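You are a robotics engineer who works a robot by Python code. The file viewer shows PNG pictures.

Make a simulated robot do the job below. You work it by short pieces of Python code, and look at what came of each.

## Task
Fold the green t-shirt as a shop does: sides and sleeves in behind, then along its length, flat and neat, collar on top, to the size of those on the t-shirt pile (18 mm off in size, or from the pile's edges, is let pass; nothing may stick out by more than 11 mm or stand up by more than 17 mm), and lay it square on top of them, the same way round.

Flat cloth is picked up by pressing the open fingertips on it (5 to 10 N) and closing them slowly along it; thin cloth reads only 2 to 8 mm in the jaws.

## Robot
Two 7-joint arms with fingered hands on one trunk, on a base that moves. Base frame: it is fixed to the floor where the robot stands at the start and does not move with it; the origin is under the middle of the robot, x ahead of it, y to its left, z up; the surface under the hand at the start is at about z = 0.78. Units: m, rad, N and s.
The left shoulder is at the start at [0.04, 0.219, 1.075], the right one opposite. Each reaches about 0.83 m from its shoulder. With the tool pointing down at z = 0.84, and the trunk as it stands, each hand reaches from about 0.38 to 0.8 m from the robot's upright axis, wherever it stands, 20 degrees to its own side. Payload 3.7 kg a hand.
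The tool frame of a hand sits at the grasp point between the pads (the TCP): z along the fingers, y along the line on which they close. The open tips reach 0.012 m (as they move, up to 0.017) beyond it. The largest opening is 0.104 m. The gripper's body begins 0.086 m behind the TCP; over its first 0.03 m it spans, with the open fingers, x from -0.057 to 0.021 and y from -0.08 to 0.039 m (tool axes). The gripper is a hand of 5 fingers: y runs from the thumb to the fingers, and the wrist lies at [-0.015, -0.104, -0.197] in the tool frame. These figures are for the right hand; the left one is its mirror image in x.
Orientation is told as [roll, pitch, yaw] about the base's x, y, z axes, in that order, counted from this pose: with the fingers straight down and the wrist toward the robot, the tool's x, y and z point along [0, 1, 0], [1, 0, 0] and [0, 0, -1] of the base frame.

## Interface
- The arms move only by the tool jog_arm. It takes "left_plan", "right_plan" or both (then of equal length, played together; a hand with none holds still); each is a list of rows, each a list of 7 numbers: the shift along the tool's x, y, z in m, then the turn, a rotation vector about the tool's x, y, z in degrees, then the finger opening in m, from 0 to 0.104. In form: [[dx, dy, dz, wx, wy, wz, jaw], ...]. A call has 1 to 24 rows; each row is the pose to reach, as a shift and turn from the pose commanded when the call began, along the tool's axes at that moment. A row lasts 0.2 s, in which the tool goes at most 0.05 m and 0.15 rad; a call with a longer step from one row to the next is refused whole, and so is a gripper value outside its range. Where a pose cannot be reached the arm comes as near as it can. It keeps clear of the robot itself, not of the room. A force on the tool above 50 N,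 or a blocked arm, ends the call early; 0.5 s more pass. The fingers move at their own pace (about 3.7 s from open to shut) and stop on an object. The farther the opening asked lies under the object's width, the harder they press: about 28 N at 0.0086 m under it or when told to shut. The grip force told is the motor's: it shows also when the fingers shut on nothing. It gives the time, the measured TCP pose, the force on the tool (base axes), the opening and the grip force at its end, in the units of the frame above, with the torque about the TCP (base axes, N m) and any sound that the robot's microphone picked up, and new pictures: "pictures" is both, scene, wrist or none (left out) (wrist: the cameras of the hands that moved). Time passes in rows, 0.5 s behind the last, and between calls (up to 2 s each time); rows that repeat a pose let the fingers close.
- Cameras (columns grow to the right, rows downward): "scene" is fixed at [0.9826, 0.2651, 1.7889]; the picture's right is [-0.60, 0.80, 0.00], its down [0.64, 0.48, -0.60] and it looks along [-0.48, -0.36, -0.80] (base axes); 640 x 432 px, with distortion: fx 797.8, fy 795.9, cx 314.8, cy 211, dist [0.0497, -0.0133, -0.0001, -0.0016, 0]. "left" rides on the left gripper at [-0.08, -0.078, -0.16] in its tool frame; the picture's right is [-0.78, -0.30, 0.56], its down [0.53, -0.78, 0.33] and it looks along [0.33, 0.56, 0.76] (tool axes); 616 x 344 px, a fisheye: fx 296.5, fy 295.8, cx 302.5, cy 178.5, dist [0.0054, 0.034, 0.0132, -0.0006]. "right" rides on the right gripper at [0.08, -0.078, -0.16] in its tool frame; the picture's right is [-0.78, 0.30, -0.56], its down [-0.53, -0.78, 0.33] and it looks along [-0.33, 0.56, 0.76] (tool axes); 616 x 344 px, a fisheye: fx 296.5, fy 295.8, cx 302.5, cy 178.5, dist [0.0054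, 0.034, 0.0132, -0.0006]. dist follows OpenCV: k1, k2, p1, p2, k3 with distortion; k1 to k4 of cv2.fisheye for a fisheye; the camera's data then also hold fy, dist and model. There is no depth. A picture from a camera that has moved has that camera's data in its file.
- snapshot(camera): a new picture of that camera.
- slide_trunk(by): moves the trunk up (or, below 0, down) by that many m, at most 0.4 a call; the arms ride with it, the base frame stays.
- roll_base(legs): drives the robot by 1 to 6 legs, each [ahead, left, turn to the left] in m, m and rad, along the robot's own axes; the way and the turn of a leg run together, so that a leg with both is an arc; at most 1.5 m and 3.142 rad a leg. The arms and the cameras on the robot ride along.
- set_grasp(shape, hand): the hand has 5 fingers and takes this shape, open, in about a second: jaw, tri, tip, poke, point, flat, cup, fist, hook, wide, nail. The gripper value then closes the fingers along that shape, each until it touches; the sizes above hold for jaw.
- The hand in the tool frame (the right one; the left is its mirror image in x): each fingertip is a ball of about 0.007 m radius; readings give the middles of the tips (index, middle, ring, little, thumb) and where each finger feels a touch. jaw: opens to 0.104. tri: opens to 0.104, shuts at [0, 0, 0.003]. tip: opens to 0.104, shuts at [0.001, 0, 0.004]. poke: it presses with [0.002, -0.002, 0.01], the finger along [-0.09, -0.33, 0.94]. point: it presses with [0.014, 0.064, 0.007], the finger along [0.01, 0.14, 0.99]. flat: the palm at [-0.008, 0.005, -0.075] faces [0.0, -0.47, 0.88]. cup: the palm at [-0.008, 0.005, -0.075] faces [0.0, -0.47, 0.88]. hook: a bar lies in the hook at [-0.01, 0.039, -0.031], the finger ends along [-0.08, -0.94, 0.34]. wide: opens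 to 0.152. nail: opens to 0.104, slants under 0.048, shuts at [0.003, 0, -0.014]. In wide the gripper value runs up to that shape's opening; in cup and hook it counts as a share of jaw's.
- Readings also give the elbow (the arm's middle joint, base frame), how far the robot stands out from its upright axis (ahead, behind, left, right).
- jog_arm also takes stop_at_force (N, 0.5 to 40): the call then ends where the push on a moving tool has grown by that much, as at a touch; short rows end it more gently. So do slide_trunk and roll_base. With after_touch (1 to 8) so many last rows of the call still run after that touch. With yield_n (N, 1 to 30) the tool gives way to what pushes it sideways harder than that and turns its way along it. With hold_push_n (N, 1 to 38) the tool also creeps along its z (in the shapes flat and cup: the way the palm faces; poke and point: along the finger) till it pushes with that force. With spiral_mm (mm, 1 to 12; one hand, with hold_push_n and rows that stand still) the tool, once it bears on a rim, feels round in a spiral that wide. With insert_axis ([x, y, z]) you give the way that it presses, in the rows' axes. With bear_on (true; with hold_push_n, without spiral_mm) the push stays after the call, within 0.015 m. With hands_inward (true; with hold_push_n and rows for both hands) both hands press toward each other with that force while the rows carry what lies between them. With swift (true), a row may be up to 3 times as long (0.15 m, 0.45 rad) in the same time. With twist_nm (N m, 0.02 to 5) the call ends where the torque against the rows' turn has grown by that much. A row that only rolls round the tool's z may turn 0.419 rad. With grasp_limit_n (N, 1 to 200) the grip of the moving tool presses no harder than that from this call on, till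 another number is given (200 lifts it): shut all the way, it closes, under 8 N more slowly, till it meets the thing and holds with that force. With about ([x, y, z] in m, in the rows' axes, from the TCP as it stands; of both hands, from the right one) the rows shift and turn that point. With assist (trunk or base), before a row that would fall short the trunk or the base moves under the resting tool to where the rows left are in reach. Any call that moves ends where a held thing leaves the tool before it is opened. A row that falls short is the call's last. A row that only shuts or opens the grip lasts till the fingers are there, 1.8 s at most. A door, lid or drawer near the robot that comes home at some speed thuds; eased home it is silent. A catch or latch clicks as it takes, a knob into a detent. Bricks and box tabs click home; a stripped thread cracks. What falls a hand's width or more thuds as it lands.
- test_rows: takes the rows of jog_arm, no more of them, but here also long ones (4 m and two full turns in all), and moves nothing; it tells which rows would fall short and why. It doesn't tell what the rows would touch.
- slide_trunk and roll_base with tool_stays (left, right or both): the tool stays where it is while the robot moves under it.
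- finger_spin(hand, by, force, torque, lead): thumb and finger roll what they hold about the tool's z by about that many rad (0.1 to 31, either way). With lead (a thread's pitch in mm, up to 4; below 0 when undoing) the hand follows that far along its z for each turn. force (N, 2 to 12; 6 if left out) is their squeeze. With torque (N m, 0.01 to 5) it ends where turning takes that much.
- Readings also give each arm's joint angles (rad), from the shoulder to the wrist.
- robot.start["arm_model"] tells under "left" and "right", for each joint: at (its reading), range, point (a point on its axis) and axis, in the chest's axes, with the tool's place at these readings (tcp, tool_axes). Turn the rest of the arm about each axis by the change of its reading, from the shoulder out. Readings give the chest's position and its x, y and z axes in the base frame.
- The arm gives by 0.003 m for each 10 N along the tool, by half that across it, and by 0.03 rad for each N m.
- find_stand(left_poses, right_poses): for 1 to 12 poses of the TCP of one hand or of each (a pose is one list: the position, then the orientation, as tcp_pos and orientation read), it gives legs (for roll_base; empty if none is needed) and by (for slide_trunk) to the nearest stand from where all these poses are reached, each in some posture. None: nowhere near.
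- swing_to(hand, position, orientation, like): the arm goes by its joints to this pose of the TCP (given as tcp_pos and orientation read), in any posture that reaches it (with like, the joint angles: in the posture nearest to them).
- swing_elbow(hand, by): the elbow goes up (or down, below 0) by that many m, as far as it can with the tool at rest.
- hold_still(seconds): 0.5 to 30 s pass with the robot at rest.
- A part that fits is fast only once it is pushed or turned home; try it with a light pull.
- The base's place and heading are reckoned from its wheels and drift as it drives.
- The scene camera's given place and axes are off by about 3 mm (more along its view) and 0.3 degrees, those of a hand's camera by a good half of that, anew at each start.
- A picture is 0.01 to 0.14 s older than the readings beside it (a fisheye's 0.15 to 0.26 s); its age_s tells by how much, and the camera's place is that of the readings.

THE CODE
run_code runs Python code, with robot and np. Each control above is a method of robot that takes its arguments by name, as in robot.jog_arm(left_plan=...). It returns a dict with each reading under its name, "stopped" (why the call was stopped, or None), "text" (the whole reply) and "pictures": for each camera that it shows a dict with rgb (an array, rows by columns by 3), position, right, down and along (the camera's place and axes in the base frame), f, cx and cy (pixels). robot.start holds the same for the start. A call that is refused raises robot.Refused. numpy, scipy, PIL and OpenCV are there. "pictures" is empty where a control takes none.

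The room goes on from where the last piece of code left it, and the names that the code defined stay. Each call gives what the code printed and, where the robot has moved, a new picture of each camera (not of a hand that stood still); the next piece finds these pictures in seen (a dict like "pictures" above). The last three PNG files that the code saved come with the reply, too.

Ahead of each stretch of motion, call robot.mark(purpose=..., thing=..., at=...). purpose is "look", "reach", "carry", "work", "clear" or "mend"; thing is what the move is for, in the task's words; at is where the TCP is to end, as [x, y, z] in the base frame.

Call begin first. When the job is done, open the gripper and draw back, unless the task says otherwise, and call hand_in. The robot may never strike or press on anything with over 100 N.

Request:
begin()

```text
The code runs in /workdir/runs/start0.
t: 0.0
left_tcp_pos: [0.5176, 0.0913, 1.0134]
left_orientation: [0.004, -0.009, 0.003]
left_force: [0.0, 0.0, 0.0]
left_wrist_torque: [0.0, 0.0, 0.0]
left_grip_width: 0.1036
left_grasp_force: 0.1
left_shape: jaw
left_fingertips: [[-0.0069, 0.0574, 0.0023], [0.0103, 0.0584, 0.0037], [0.028, 0.0596, 0.0002], [0.0429, 0.057, -0.0194], [0.0, -0.0598, 0.0022]]
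left_joint angles: [1.63, 0.517, -1.239, 1.728, -2.059, 1.667, -2.037]
left_elbow: [0.324, 0.359, 1.099]
right_tcp_pos: [0.4459, -0.287, 1.0749]
right_orientation: [-0.011, -0.009, 0.002]
right_force: [0.0, 0.0, 0.0]
right_wrist_torque: [0.0, 0.0, 0.0]
right_grip_width: 0.1036
right_grasp_force: 0.0
right_shape: jaw
right_fingertips: [[0.0065, 0.058, 0.0027], [-0.0106, 0.0587, 0.004], [-0.0275, 0.0591, -0.0003], [-0.043, 0.0568, -0.019], [0.0006, -0.0589, 0.0021]]
right_joint angles: [1.752, 1.087, -1.134, 1.929, -1.761, 1.674, -2.363]
right_elbow: [0.1992, -0.4919, 1.1131]
trunk travel left (down, up): [-0.312, 0.159]
robot x, y, heading: [-0.0023, 0.0008, 0.001]
stands out: [0.59, 0.4, 0.43, 0.57]
chest position: [-0.0185, -0.0009, 1.0769]
chest axes: [[0.9999, 0.0, 0.0173], [0.0, 1.0, 0.0009], [-0.0173, -0.0009, 0.9998]]
at 0 s; pictures: scene, right, left
```

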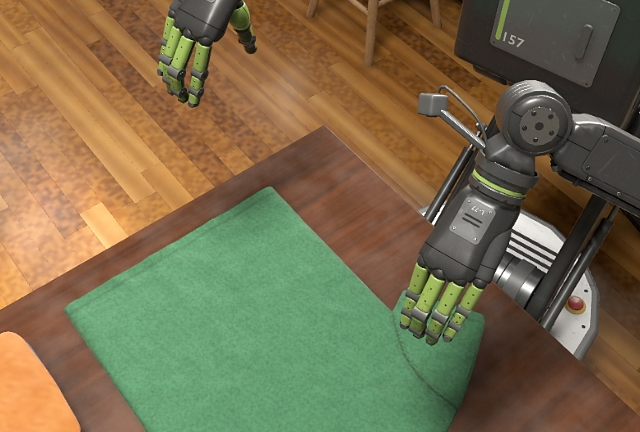

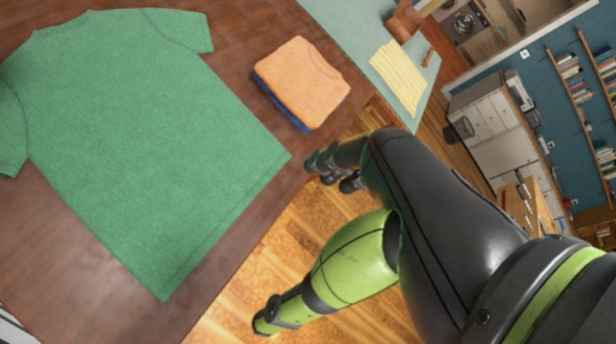

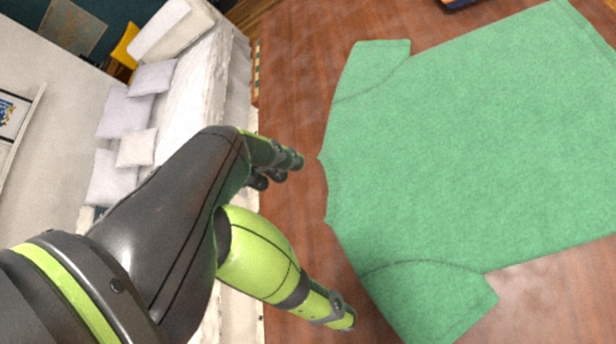

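```python
import cv2, numpy as np
from PIL import Image
print(robot.start.keys())
P=robot.start['pictures']
for k,v in P.items():
    print(k,{a:b for a,b in v.items() if a!='rgb'})
    Image.fromarray(v['rgb']).resize((v['rgb'].shape[1]*2,v['rgb'].shape[0]*2),Image.LANCZOS).save(f'{k}0.png')
print(robot.start['arm_model'])
print([m for m in dir(robot) if not m.startswith('_')])
```

```text
dict_keys(['stopped', 'text', 't', 'left_tcp_pos', 'left_orientation', 'left_force', 'left_wrist_torque', 'left_grip_width', 'left_grasp_force', 'left_shape', 'left_fingertips', 'left_joint angles', 'left_elbow', 'right_tcp_pos', 'right_orientation', 'right_force', 'right_wrist_torque', 'right_grip_width', 'right_grasp_force', 'right_shape', 'right_fingertips', 'right_joint angles', 'right_elbow', 'trunk travel left (down, up)', 'robot x, y, heading', 'stands out', 'chest position', 'chest axes', 'pictures', 'arm_model'])
scene {'position': array([0.9826, 0.2651, 1.7889]), 'right': array([-0.6006,  0.7996,  0.    ]), 'down': array([ 0.6392,  0.4801, -0.6007]), 'along': array([-0.4803, -0.3608, -0.7995]), 'f': 797.8, 'cx': 314.8, 'cy': 211.0, 'fy': 795.9, 'dist': array([ 0.0497, -0.0133, -0.0001, -0.0016,  0.    ]), 'model': 'radial', 'age_s': 0.046}
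right {'position': array([ 0.3671, -0.2059,  1.2341]), 'right': array([ 0.2928, -0.7702,  0.5666]), 'down': array([-0.7736, -0.5392, -0.3332]), 'along': array([ 0.5621, -0.3408, -0.7536]), 'f': 296.5, 'cx': 302.5, 'cy': 178.5, 'fy': 295.8, 'dist': array([ 0.0054,  0.034 ,  0.0132, -0.0006]), 'model': 'fisheye', 'age_s': 0.222}
left {'position': array([0.4405, 0.0108, 1.1724]), 'right': array([-0.2883, -0.7751, -0.5622]), 'down': array([-0.7764,  0.5329, -0.3366]), 'along': array([ 0.5605,  0.3394, -0.7554]), 'f': 296.5, 'cx': 302.5, 'cy': 178.5, 'fy': 295.8, 'dist': array([ 0.0054,  0.034 ,  0.0132, -0.0006]), 'model': 'fisheye', 'age_s': 0.172}
{'left': {'at': [1.62979, 0.51662, -1.23849, 1.7277, -2.06036, 1.66714, -2.03628], 'range': [[-1.15192, 2.96706], [-0.40143, 2.56563], [-2.56563, 2.56563], [0.03491, 2.51327], [-2.86234, 2.86234], [-2.00713, 2.00713], [-3.00197, 3.00197]], 'point': [[0.0586, 0.1516, -0.0029], [0.0586, 0.2202, -0.003], [0.1412, 0.2672, 0.0004], [0.3432, 0.3604, 0.0153], [0.391, 0.2843, 0.0486], [0.453, 0.1074, 0.1156], [0.4849, 0.1076, 0.0708]], 'axis': [[0.0, -1.0, 0.0009], [-0.0417, 0.0009, 0.9991], [-0.8688, -0.4939, -0.0358], [0.2004, -0.2845, -0.9375], [-0.3115, 0.8887, -0.3363], [0.7255, 0.451, 0.5198], [-0.5809, -0.0037, 0.814]], 'slides': [False, False, False, False, False, False, False], 'tcp': [0.5523, 0.0931, -0.0844], 'tool_axes': [[-0.0041, 1.0, 0.0016], [0.9997, 0.0042, -0.026], [-0.026, 0.0015, -0.9997]]}, 'right': {'at': [1.75179, 1.08717, -1.13394, 1.92824, -1.76034, 1.67342, -2.36387], 'range': [[-1.15192, 2.96706], [-0.40143, 2.56563], [-2.56563, 2.56563], [0.03491, 2.51327], [-2.86234, 2.86234], [-2.00713, 2.00713], [-3.00197, 3.00197]], 'point': [[0.0586, -0.1496, -0.0026], [0.0586, -0.2181, -0.0026], [0.1022, -0.3024, 0.0047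], [0.2185, -0.4905, 0.0327], [0.2806, -0.4381, 0.0835], [0.3834, -0.2977, 0.1804], [0.4153, -0.2982, 0.1356]], 'axis': [[0.0, -1.0, 0.0009], [0.1629, -0.0009, -0.9866], [0.4588, -0.8853, 0.0766], [-0.5172, -0.196, 0.8331], [0.5163, 0.7049, 0.4864], [-0.5728, 0.7065, -0.4157], [0.5804, -0.0086, -0.8143]], 'slides': [False, False, False, False, False, False, False], 'tcp': [0.4825, -0.2849, -0.0198], 'tool_axes': [[-0.002, 0.9999, -0.012], [0.9996, 0.0017, -0.0266], [-0.0266, -0.0121, -0.9996]]}}
['Refused', 'start']
at 0 s; pictures: scene0.png, right0.png, left0.png
```

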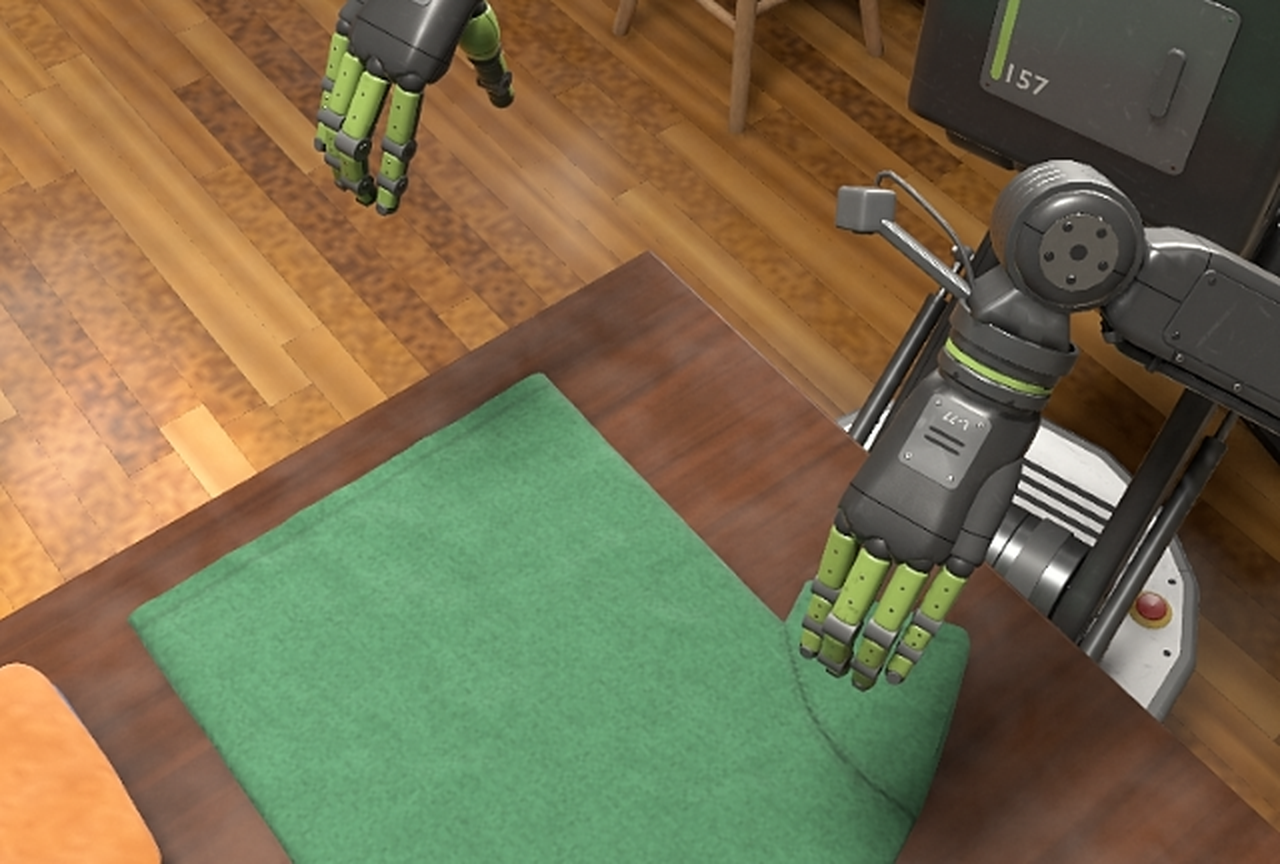

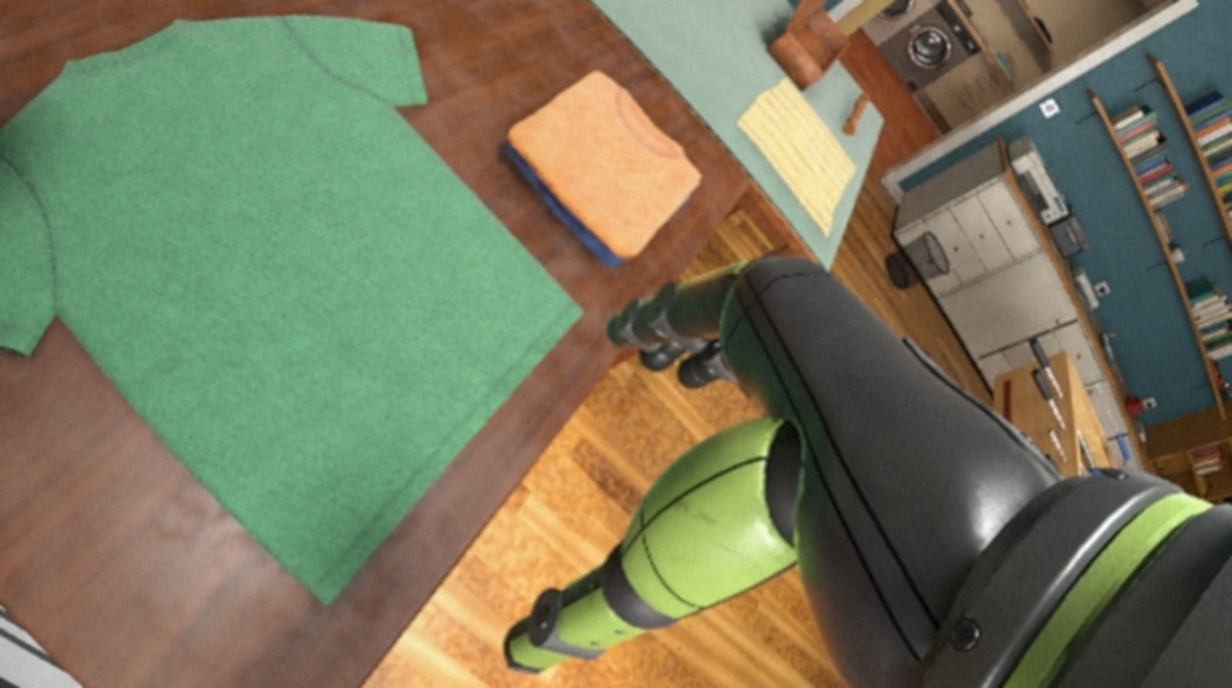

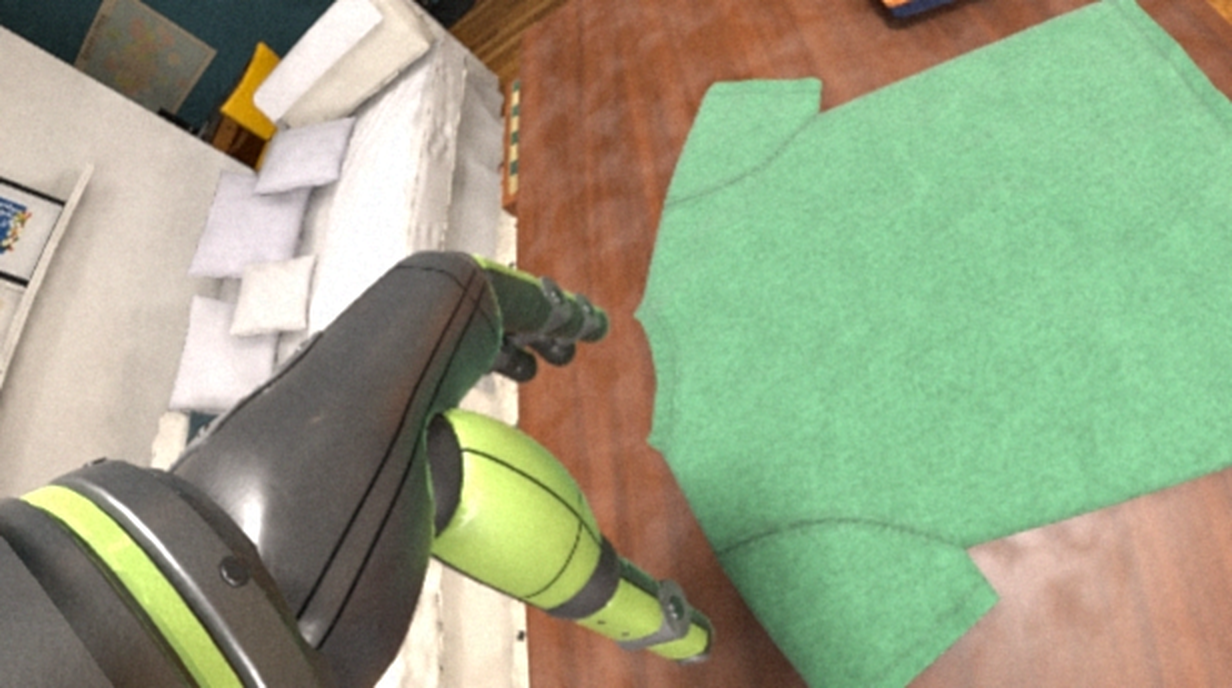

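```python
def proj(c,X):
    X=np.asarray(X,float); d=X-c['position']
    x=d@c['right']; y=d@c['down']; z=d@c['along']
    k=c['dist']
    if c['model']=='fisheye':
        r=np.hypot(x,y); th=np.arctan2(r,z)
        td=th*(1+k[0]*th**2+k[1]*th**4+k[2]*th**6+k[3]*th**8)
        s=td/np.maximum(r,1e-9)
        u=c['f']*x*s+c['cx']; v=c['fy']*y*s+c['cy']
        bad=th>1.45
    else:
        a=x/z;b=y/z;r2=a*a+b*b
        rad=1+k[0]*r2+k[1]*r2**2+k[4]*r2**3
        u=c['f']*(a*rad+2*k[2]*a*b+k[3]*(r2+2*a*a))+c['cx']
        v=c['fy']*(b*rad+k[2]*(r2+2*b*b)+2*k[3]*a*b)+c['cy']
        bad=(z<=0)|(r2>1)
    u=np.where(bad,-1e4,u);v=np.where(bad,-1e4,v)
    return np.stack([u,v],-1)
def ray(c,uv):
    K=np.array([[c['f'],0,c['cx']],[0,c['fy'],c['cy']],[0,0,1]])
    p=np.array(uv,float).reshape(-1,1,2)
    if c['model']=='fisheye': n=cv2.fisheye.undistortPoints(p,K,np.array(c['dist'],float))
    else: n=cv2.undistortPoints(p,K,np.array(c['dist'],float))
    n=n.reshape(-1,2)
    d=n[:,:1]*c['right']+n[:,1:]*c['down']+c['along']
    return d/np.linalg.norm(d,axis=1,keepdims=True)
def hit(c,uv,z=0.78):
    d=ray(c,uv); t=(z-c['position'][2])/d[:,2]
    return c['position']+d*t[:,None]
def tri(obs):
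    A=np.zeros((3,3));b=np.zeros(3)
    for c,uv in obs:
        d=ray(c,uv)[0];M=np.eye(3)-np.outer(d,d);A+=M;b+=M@c['position']
    X=np.linalg.solve(A,b)
    return X,[np.round(proj(c,X)-np.array(uv),1) for c,uv in obs]
def ortho(c,z=0.78,xr=(0.25,1.25),yr=(-0.4,0.7),res=0.001,grid=0.05,name=None,pts=None):
    xs=np.arange(xr[1],xr[0],-res); ys=np.arange(yr[1],yr[0],-res)
    Y,X=np.meshgrid(ys,xs)
    uv=proj(c,np.stack([X,Y,np.full_like(X,z)],-1)).astype(np.float32)
    im=cv2.remap(c['rgb'],uv[...,0],uv[...,1],cv2.INTER_CUBIC)
    im=np.ascontiguousarray(im)
    if grid:
        ov=im.copy()
        for x in np.arange(np.ceil(xr[0]/grid)*grid,xr[1],grid):
            r=int(round((xr[1]-x)/res)); cv2.line(ov,(0,r),(im.shape[1],r),(255,255,255),1)
        for y in np.arange(np.ceil(yr[0]/grid)*grid,yr[1],grid):
            q=int(round((yr[1]-y)/res)); cv2.line(ov,(q,0),(q,im.shape[0]),(255,255,255),1)
        im=cv2.addWeighted(im,0.75,ov,0.25,0)
        for x in np.arange(np.ceil(xr[0]/grid)*grid,xr[1],grid):
            r=int(round((xr[1]-x)/res)); cv2.putText(im,f'{x:.2f}',(2,r-2),0,0.4,(255,255,0),1)
        for y in np.arange(np.ceil(yr[0]/grid)*grid,yr[1],grid):
            q=int(round((yr[1]-y)/res)); cv2.putText(im,f'{y:.2f}',(q+2,12),0,0.4,(255,255,0),1)
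    if pts is not None:
        for p in pts:
            cv2.circle(im,(int(round((yr[1]-p[1])/res)),int(round((xr[1]-p[0])/res))),3,(255,0,0),-1)
    if name: Image.fromarray(im).save(name)
    return im
for k in P: ortho(P[k],name=f'o_{k}.png')
```

```text
at 0 s; pictures: o_scene.png, o_right.png, o_left.png
```

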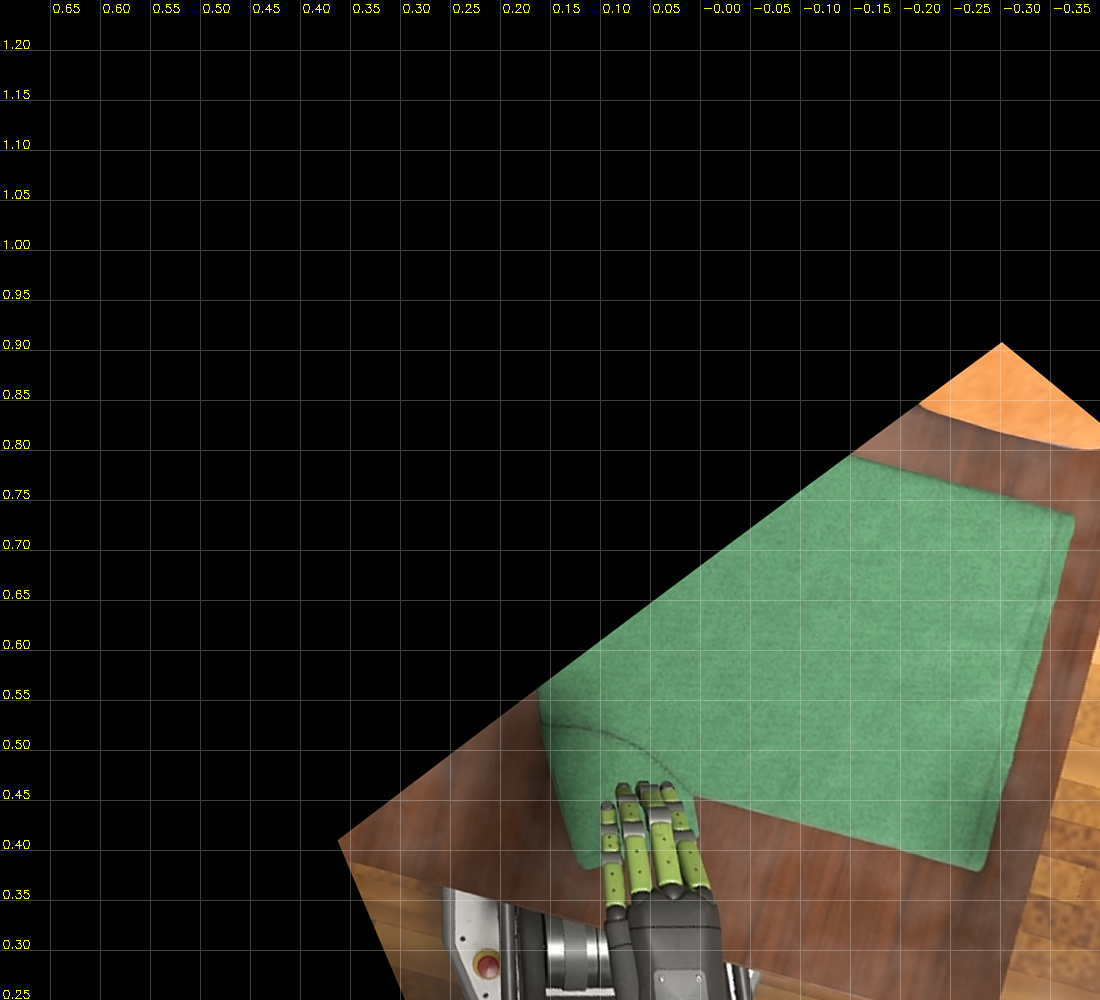

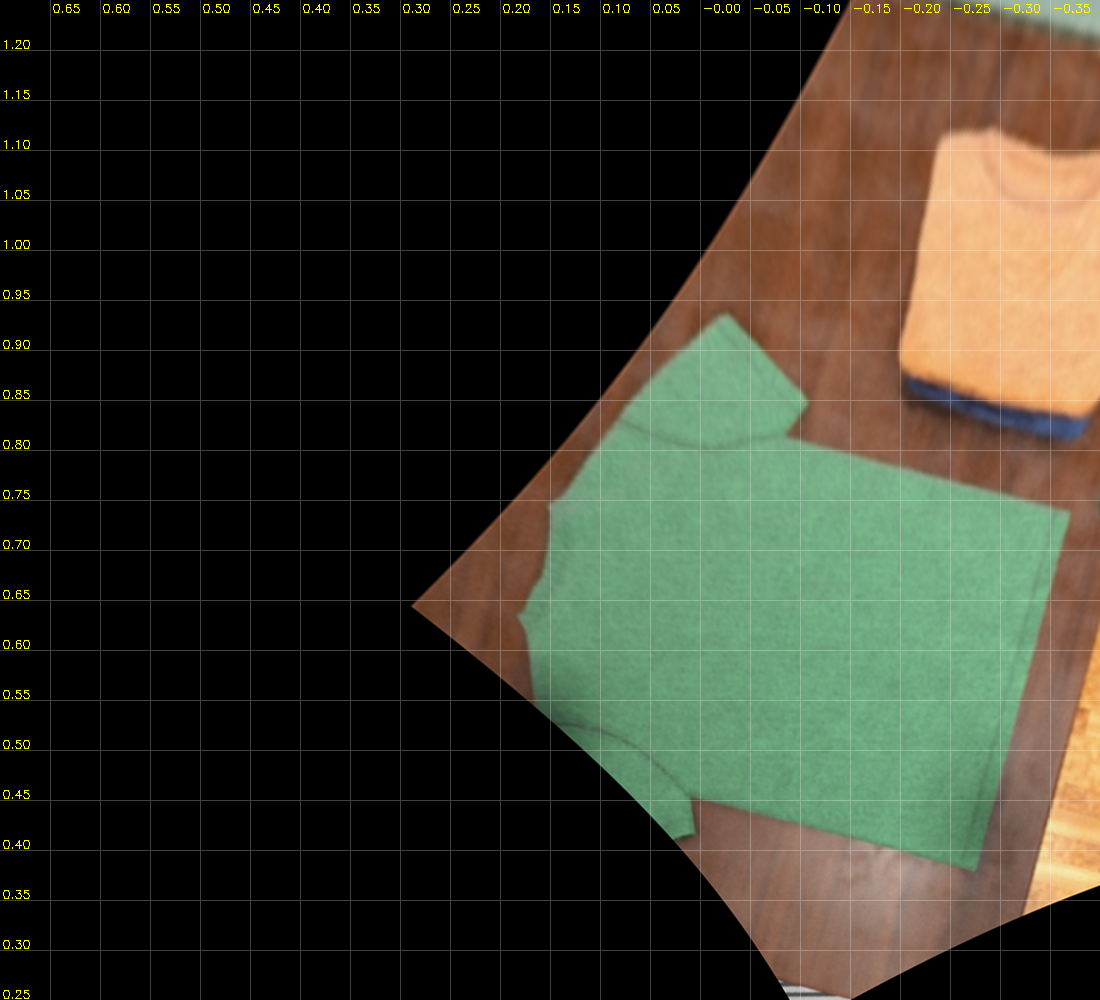

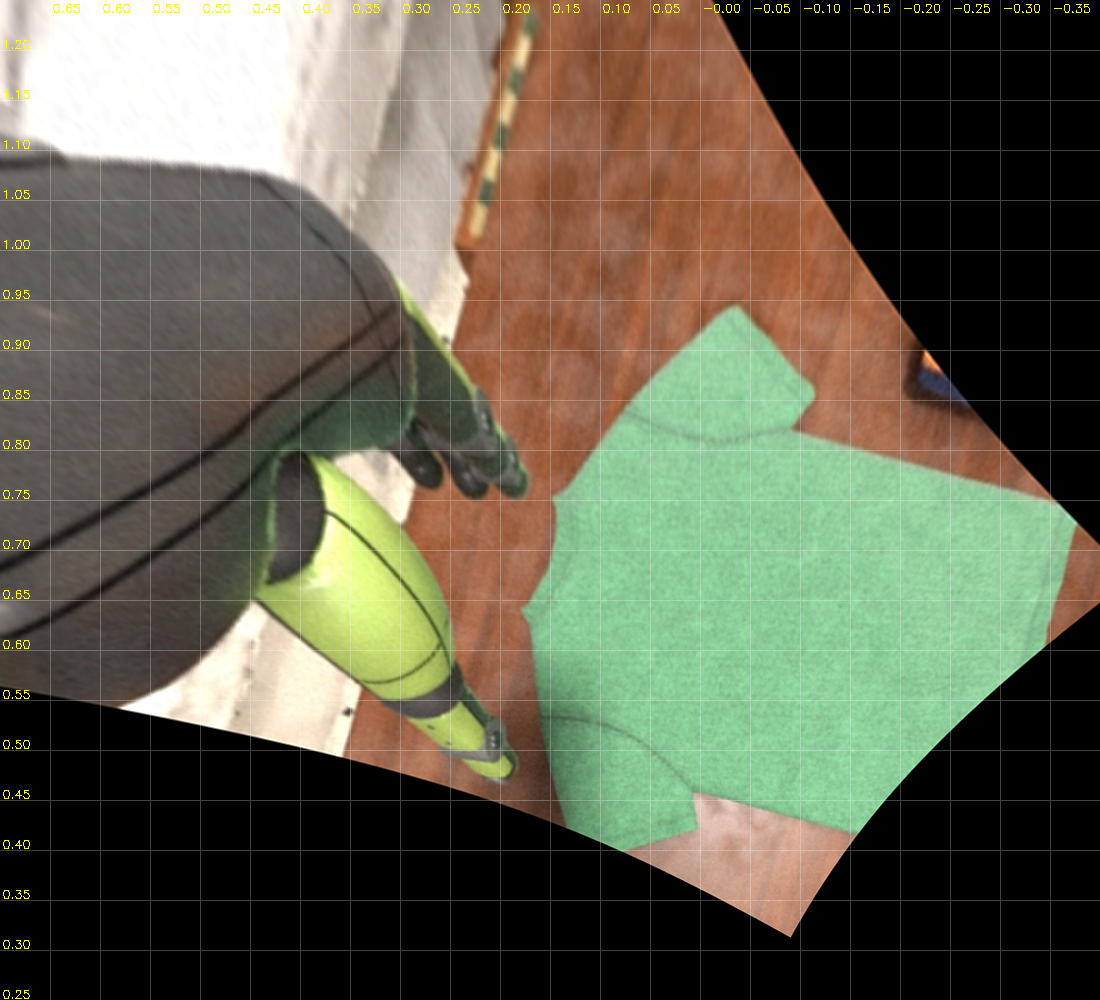

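```python
def crop(c,box,s=6,name='c.png',grid=10):
    x0,y0,x1,y1=box
    im=cv2.resize(c['rgb'][y0:y1,x0:x1],None,fx=s,fy=s,interpolation=cv2.INTER_CUBIC)
    im=np.ascontiguousarray(im)
    if grid:
        for x in range((x0//grid+1)*grid,x1,grid):
            q=int((x-x0+0.5)*s); cv2.line(im,(q,0),(q,8),(255,255,0),1); cv2.putText(im,str(x),(q-10,20),0,0.35,(255,255,0),1)
        for y in range((y0//grid+1)*grid,y1,grid):
            q=int((y-y0+0.5)*s); cv2.line(im,(0,q),(8,q),(255,255,0),1); cv2.putText(im,str(y),(10,q+4),0,0.35,(255,255,0),1)
    Image.fromarray(im).save(name)
def avg(cam,n=6):
    ims=[];c=None
    for i in range(n):
        r=robot.snapshot(camera=cam); c=dict(r['pictures'][cam]); ims.append(c['rgb'].astype(float))
    c['rgb']=np.clip(np.mean(ims,0),0,255).astype(np.uint8); return c
A0={k:avg(k) for k in ['scene','right','left']}
crop(A0['right'],(235,20,370,150),7,'c1.png')
crop(A0['scene'],(0,280,150,432),6,'c2.png')
crop(A0['left'],(410,0,520,50),8,'c3.png')
print(A0['right']['position'])
```

```text
[ 0.3671 -0.2059  1.2341]
at 0 s; pictures: c1.png, c2.png, c3.png
```

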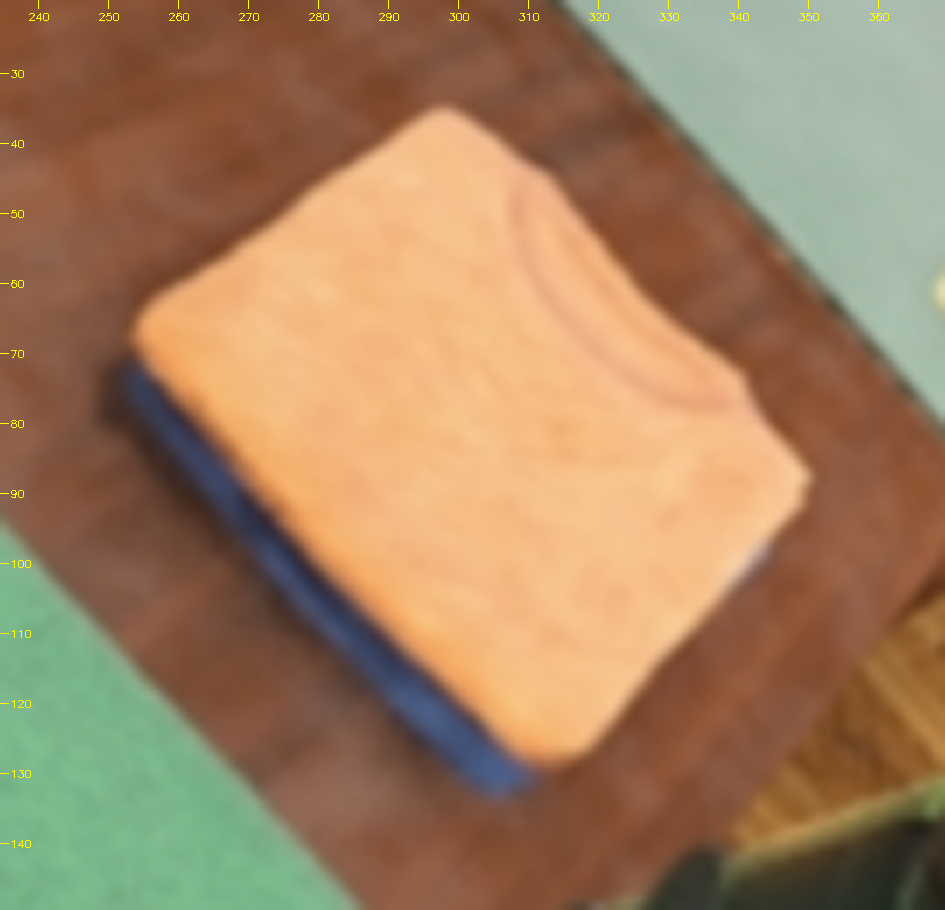

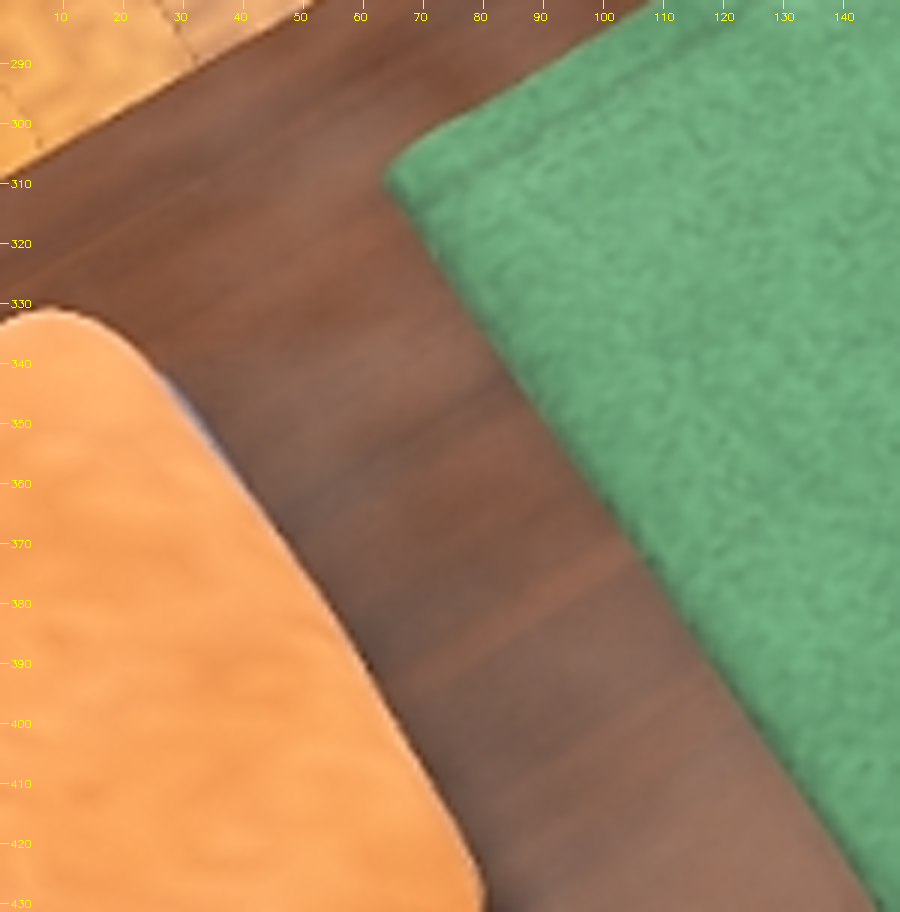

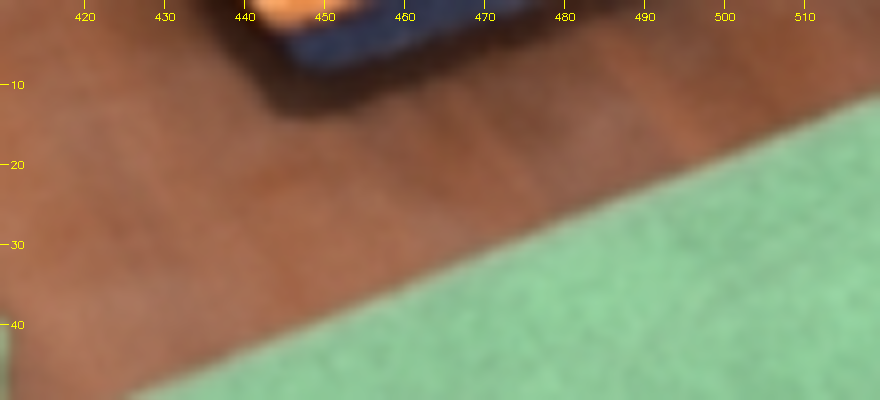

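```python
s,r_,l=A0['scene'],A0['right'],A0['left']
print('hem far',tri([(s,(63.5,308.5)),(r_,(291,157))]))
print('hem near',tri([(s,(270.5,185.5)),(r_,(163.5,301.5))]))
print('armpit near',tri([(s,(392.5,312)),(r_,(27.5,157.5)),(l,(483,274))]))
print('sleeve far',tri([(r_,(212.5,52)),(l,(410,39))]))
print('pile c1',tri([(s,(9,332)),(r_,(314,128))]))
print('pile c2',tri([(s,(80,428)),(r_,(254,67)),(l,(442,1))]))
TH=np.radians(-14.0)
def T2B(u,v,z=None):
    x=u*np.cos(TH)-v*np.sin(TH); y=u*np.sin(TH)+v*np.cos(TH)
    return np.array([x,y]) if z is None else np.stack([x,y,z+0*x],-1)
def B2T(p):
    p=np.asarray(p,float); q=p.copy()
    q[...,0]=p[...,0]*np.cos(TH)+p[...,1]*np.sin(TH); q[...,1]=-p[...,0]*np.sin(TH)+p[...,1]*np.cos(TH); return q
def orthoT(c,z=0.78,ur=(0.25,1.25),vr=(-0.3,0.55),res=0.001,grid=0.05,name=None,pts=None,lines=None):
    us=np.arange(ur[1],ur[0],-res); vs=np.arange(vr[1],vr[0],-res)
    V,U=np.meshgrid(vs,us)
    uv=proj(c,T2B(U,V,z)).astype(np.float32)
    im=np.ascontiguousarray(cv2.remap(c['rgb'],uv[...,0],uv[...,1],cv2.INTER_CUBIC))
    px=lambda p:(int(round((vr[1]-p[1])/res)),int(round((ur[1]-p[0])/res)))
    if grid:
        ov=im.copy()
        gu=np.arange(np.ceil(ur[0]/grid)*grid,ur[1],grid); gv=np.arange(np.ceil(vr[0]/grid)*grid,vr[1],grid)
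        for x in gu: cv2.line(ov,px((x,vr[1])),px((x,vr[0])),(255,255,255),1)
        for y in gv: cv2.line(ov,px((ur[1],y)),px((ur[0],y)),(255,255,255),1)
        im=cv2.addWeighted(im,0.78,ov,0.22,0)
        for x in gu: cv2.putText(im,f'{x:.2f}',(2,px((x,0))[1]-2),0,0.4,(255,255,0),1)
        for y in gv: cv2.putText(im,f'{y:.2f}',(px((0,y))[0]+2,12),0,0.4,(255,255,0),1)
    for p in (pts or []): cv2.circle(im,px(p),3,(255,0,0),-1)
    for a,b in (lines or []): cv2.line(im,px(a),px(b),(255,0,0),1)
    if name: Image.fromarray(im).save(name)
    return im
for k in A0: orthoT(A0[k],z=0.782,name=f'o_{k}.png')
```

```text
hem far (array([ 0.73446312, -0.37143299,  0.78062073]), [array([0.9, 0.6]), array([0.8, 0.1])])
hem near (array([ 0.38134556, -0.27464096,  0.78593327]), [array([0.5, 0.1]), array([ 0.7, -0. ])])
armpit near (array([0.45524223, 0.00838686, 0.77967582]), [array([-0.5, -0.2]), array([ 1.8, -1.2]), array([-0.,  3.])])
sleeve far (array([ 0.83608466, -0.11076474,  0.79418103]), [array([ 1.1, -1.6]), array([1.3, 1.8])])
pile c1 (array([ 0.81121911, -0.38211408,  0.81216234]), [array([1.3, 0.9]), array([1. , 0.1])])
pile c2 (array([ 0.84878569, -0.20205804,  0.81650268]), [array([1.1, 0.9]), array([ 1.3, -1.2]), array([1.4, 0.9])])
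at 0 s; pictures: o_scene.png, o_right.png, o_left.png
```

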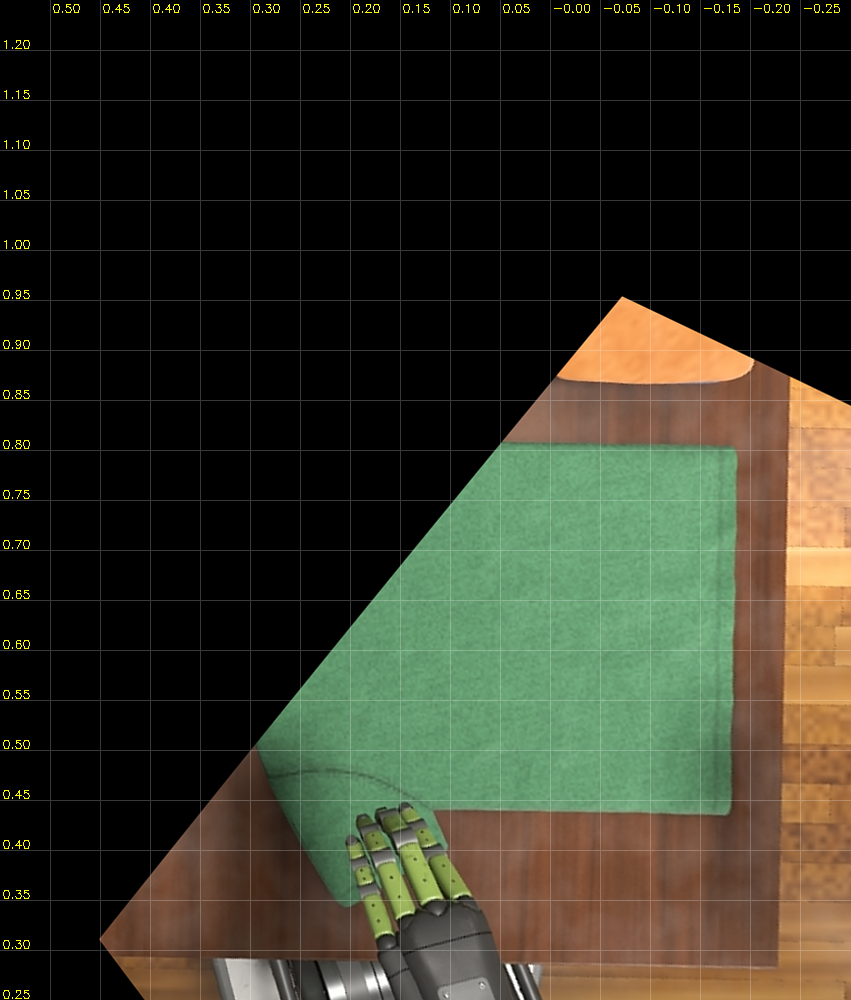

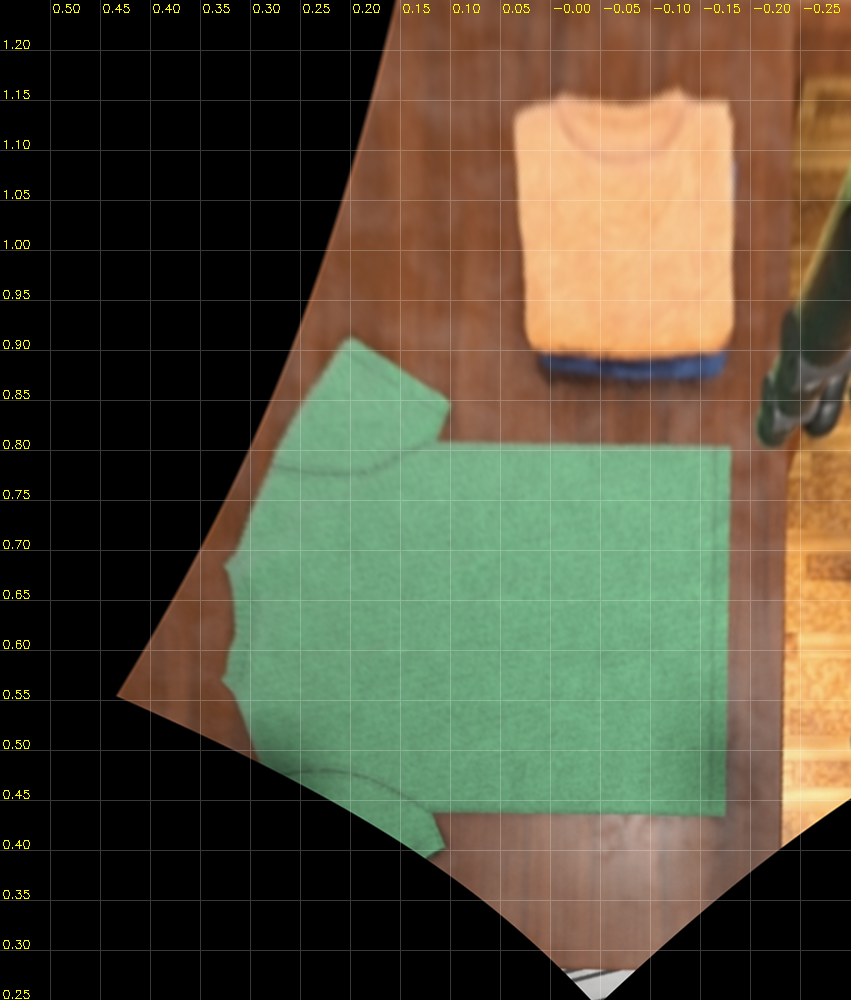

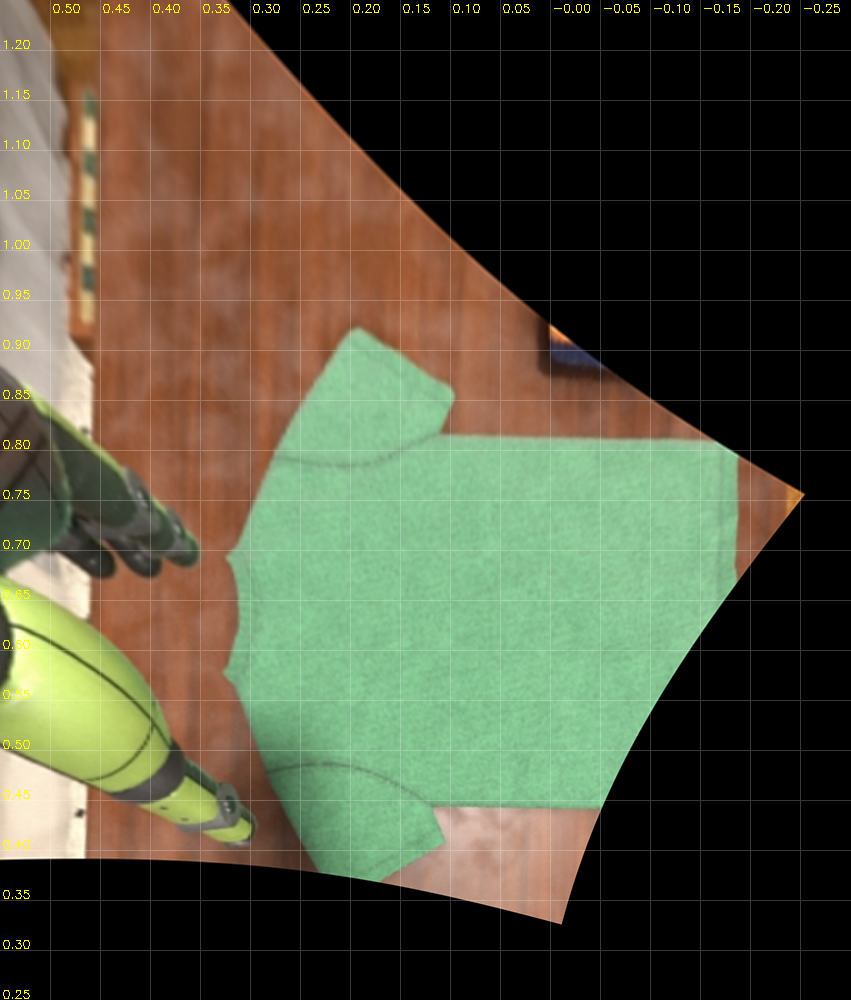

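```python
TH=np.radians(-14.9)
a=orthoT(r_,z=0.815,ur=(0.8,1.2),vr=(-0.25,0.1),res=0.0005,grid=0.02)
b=orthoT(s,z=0.815,ur=(0.8,1.2),vr=(-0.25,0.1),res=0.0005,grid=0.02)
Image.fromarray(np.hstack([a,b])).save('c1.png')
orthoT(r_,z=0.783,ur=(0.3,0.95),vr=(-0.25,0.4),res=0.0006,grid=0.02,name='c2.png')
orthoT(s,z=0.783,ur=(0.25,0.95),vr=(-0.25,0.4),res=0.0006,grid=0.02,name='c3.png')
```

```text
at 0 s; pictures: c1.png, c2.png, c3.png
```

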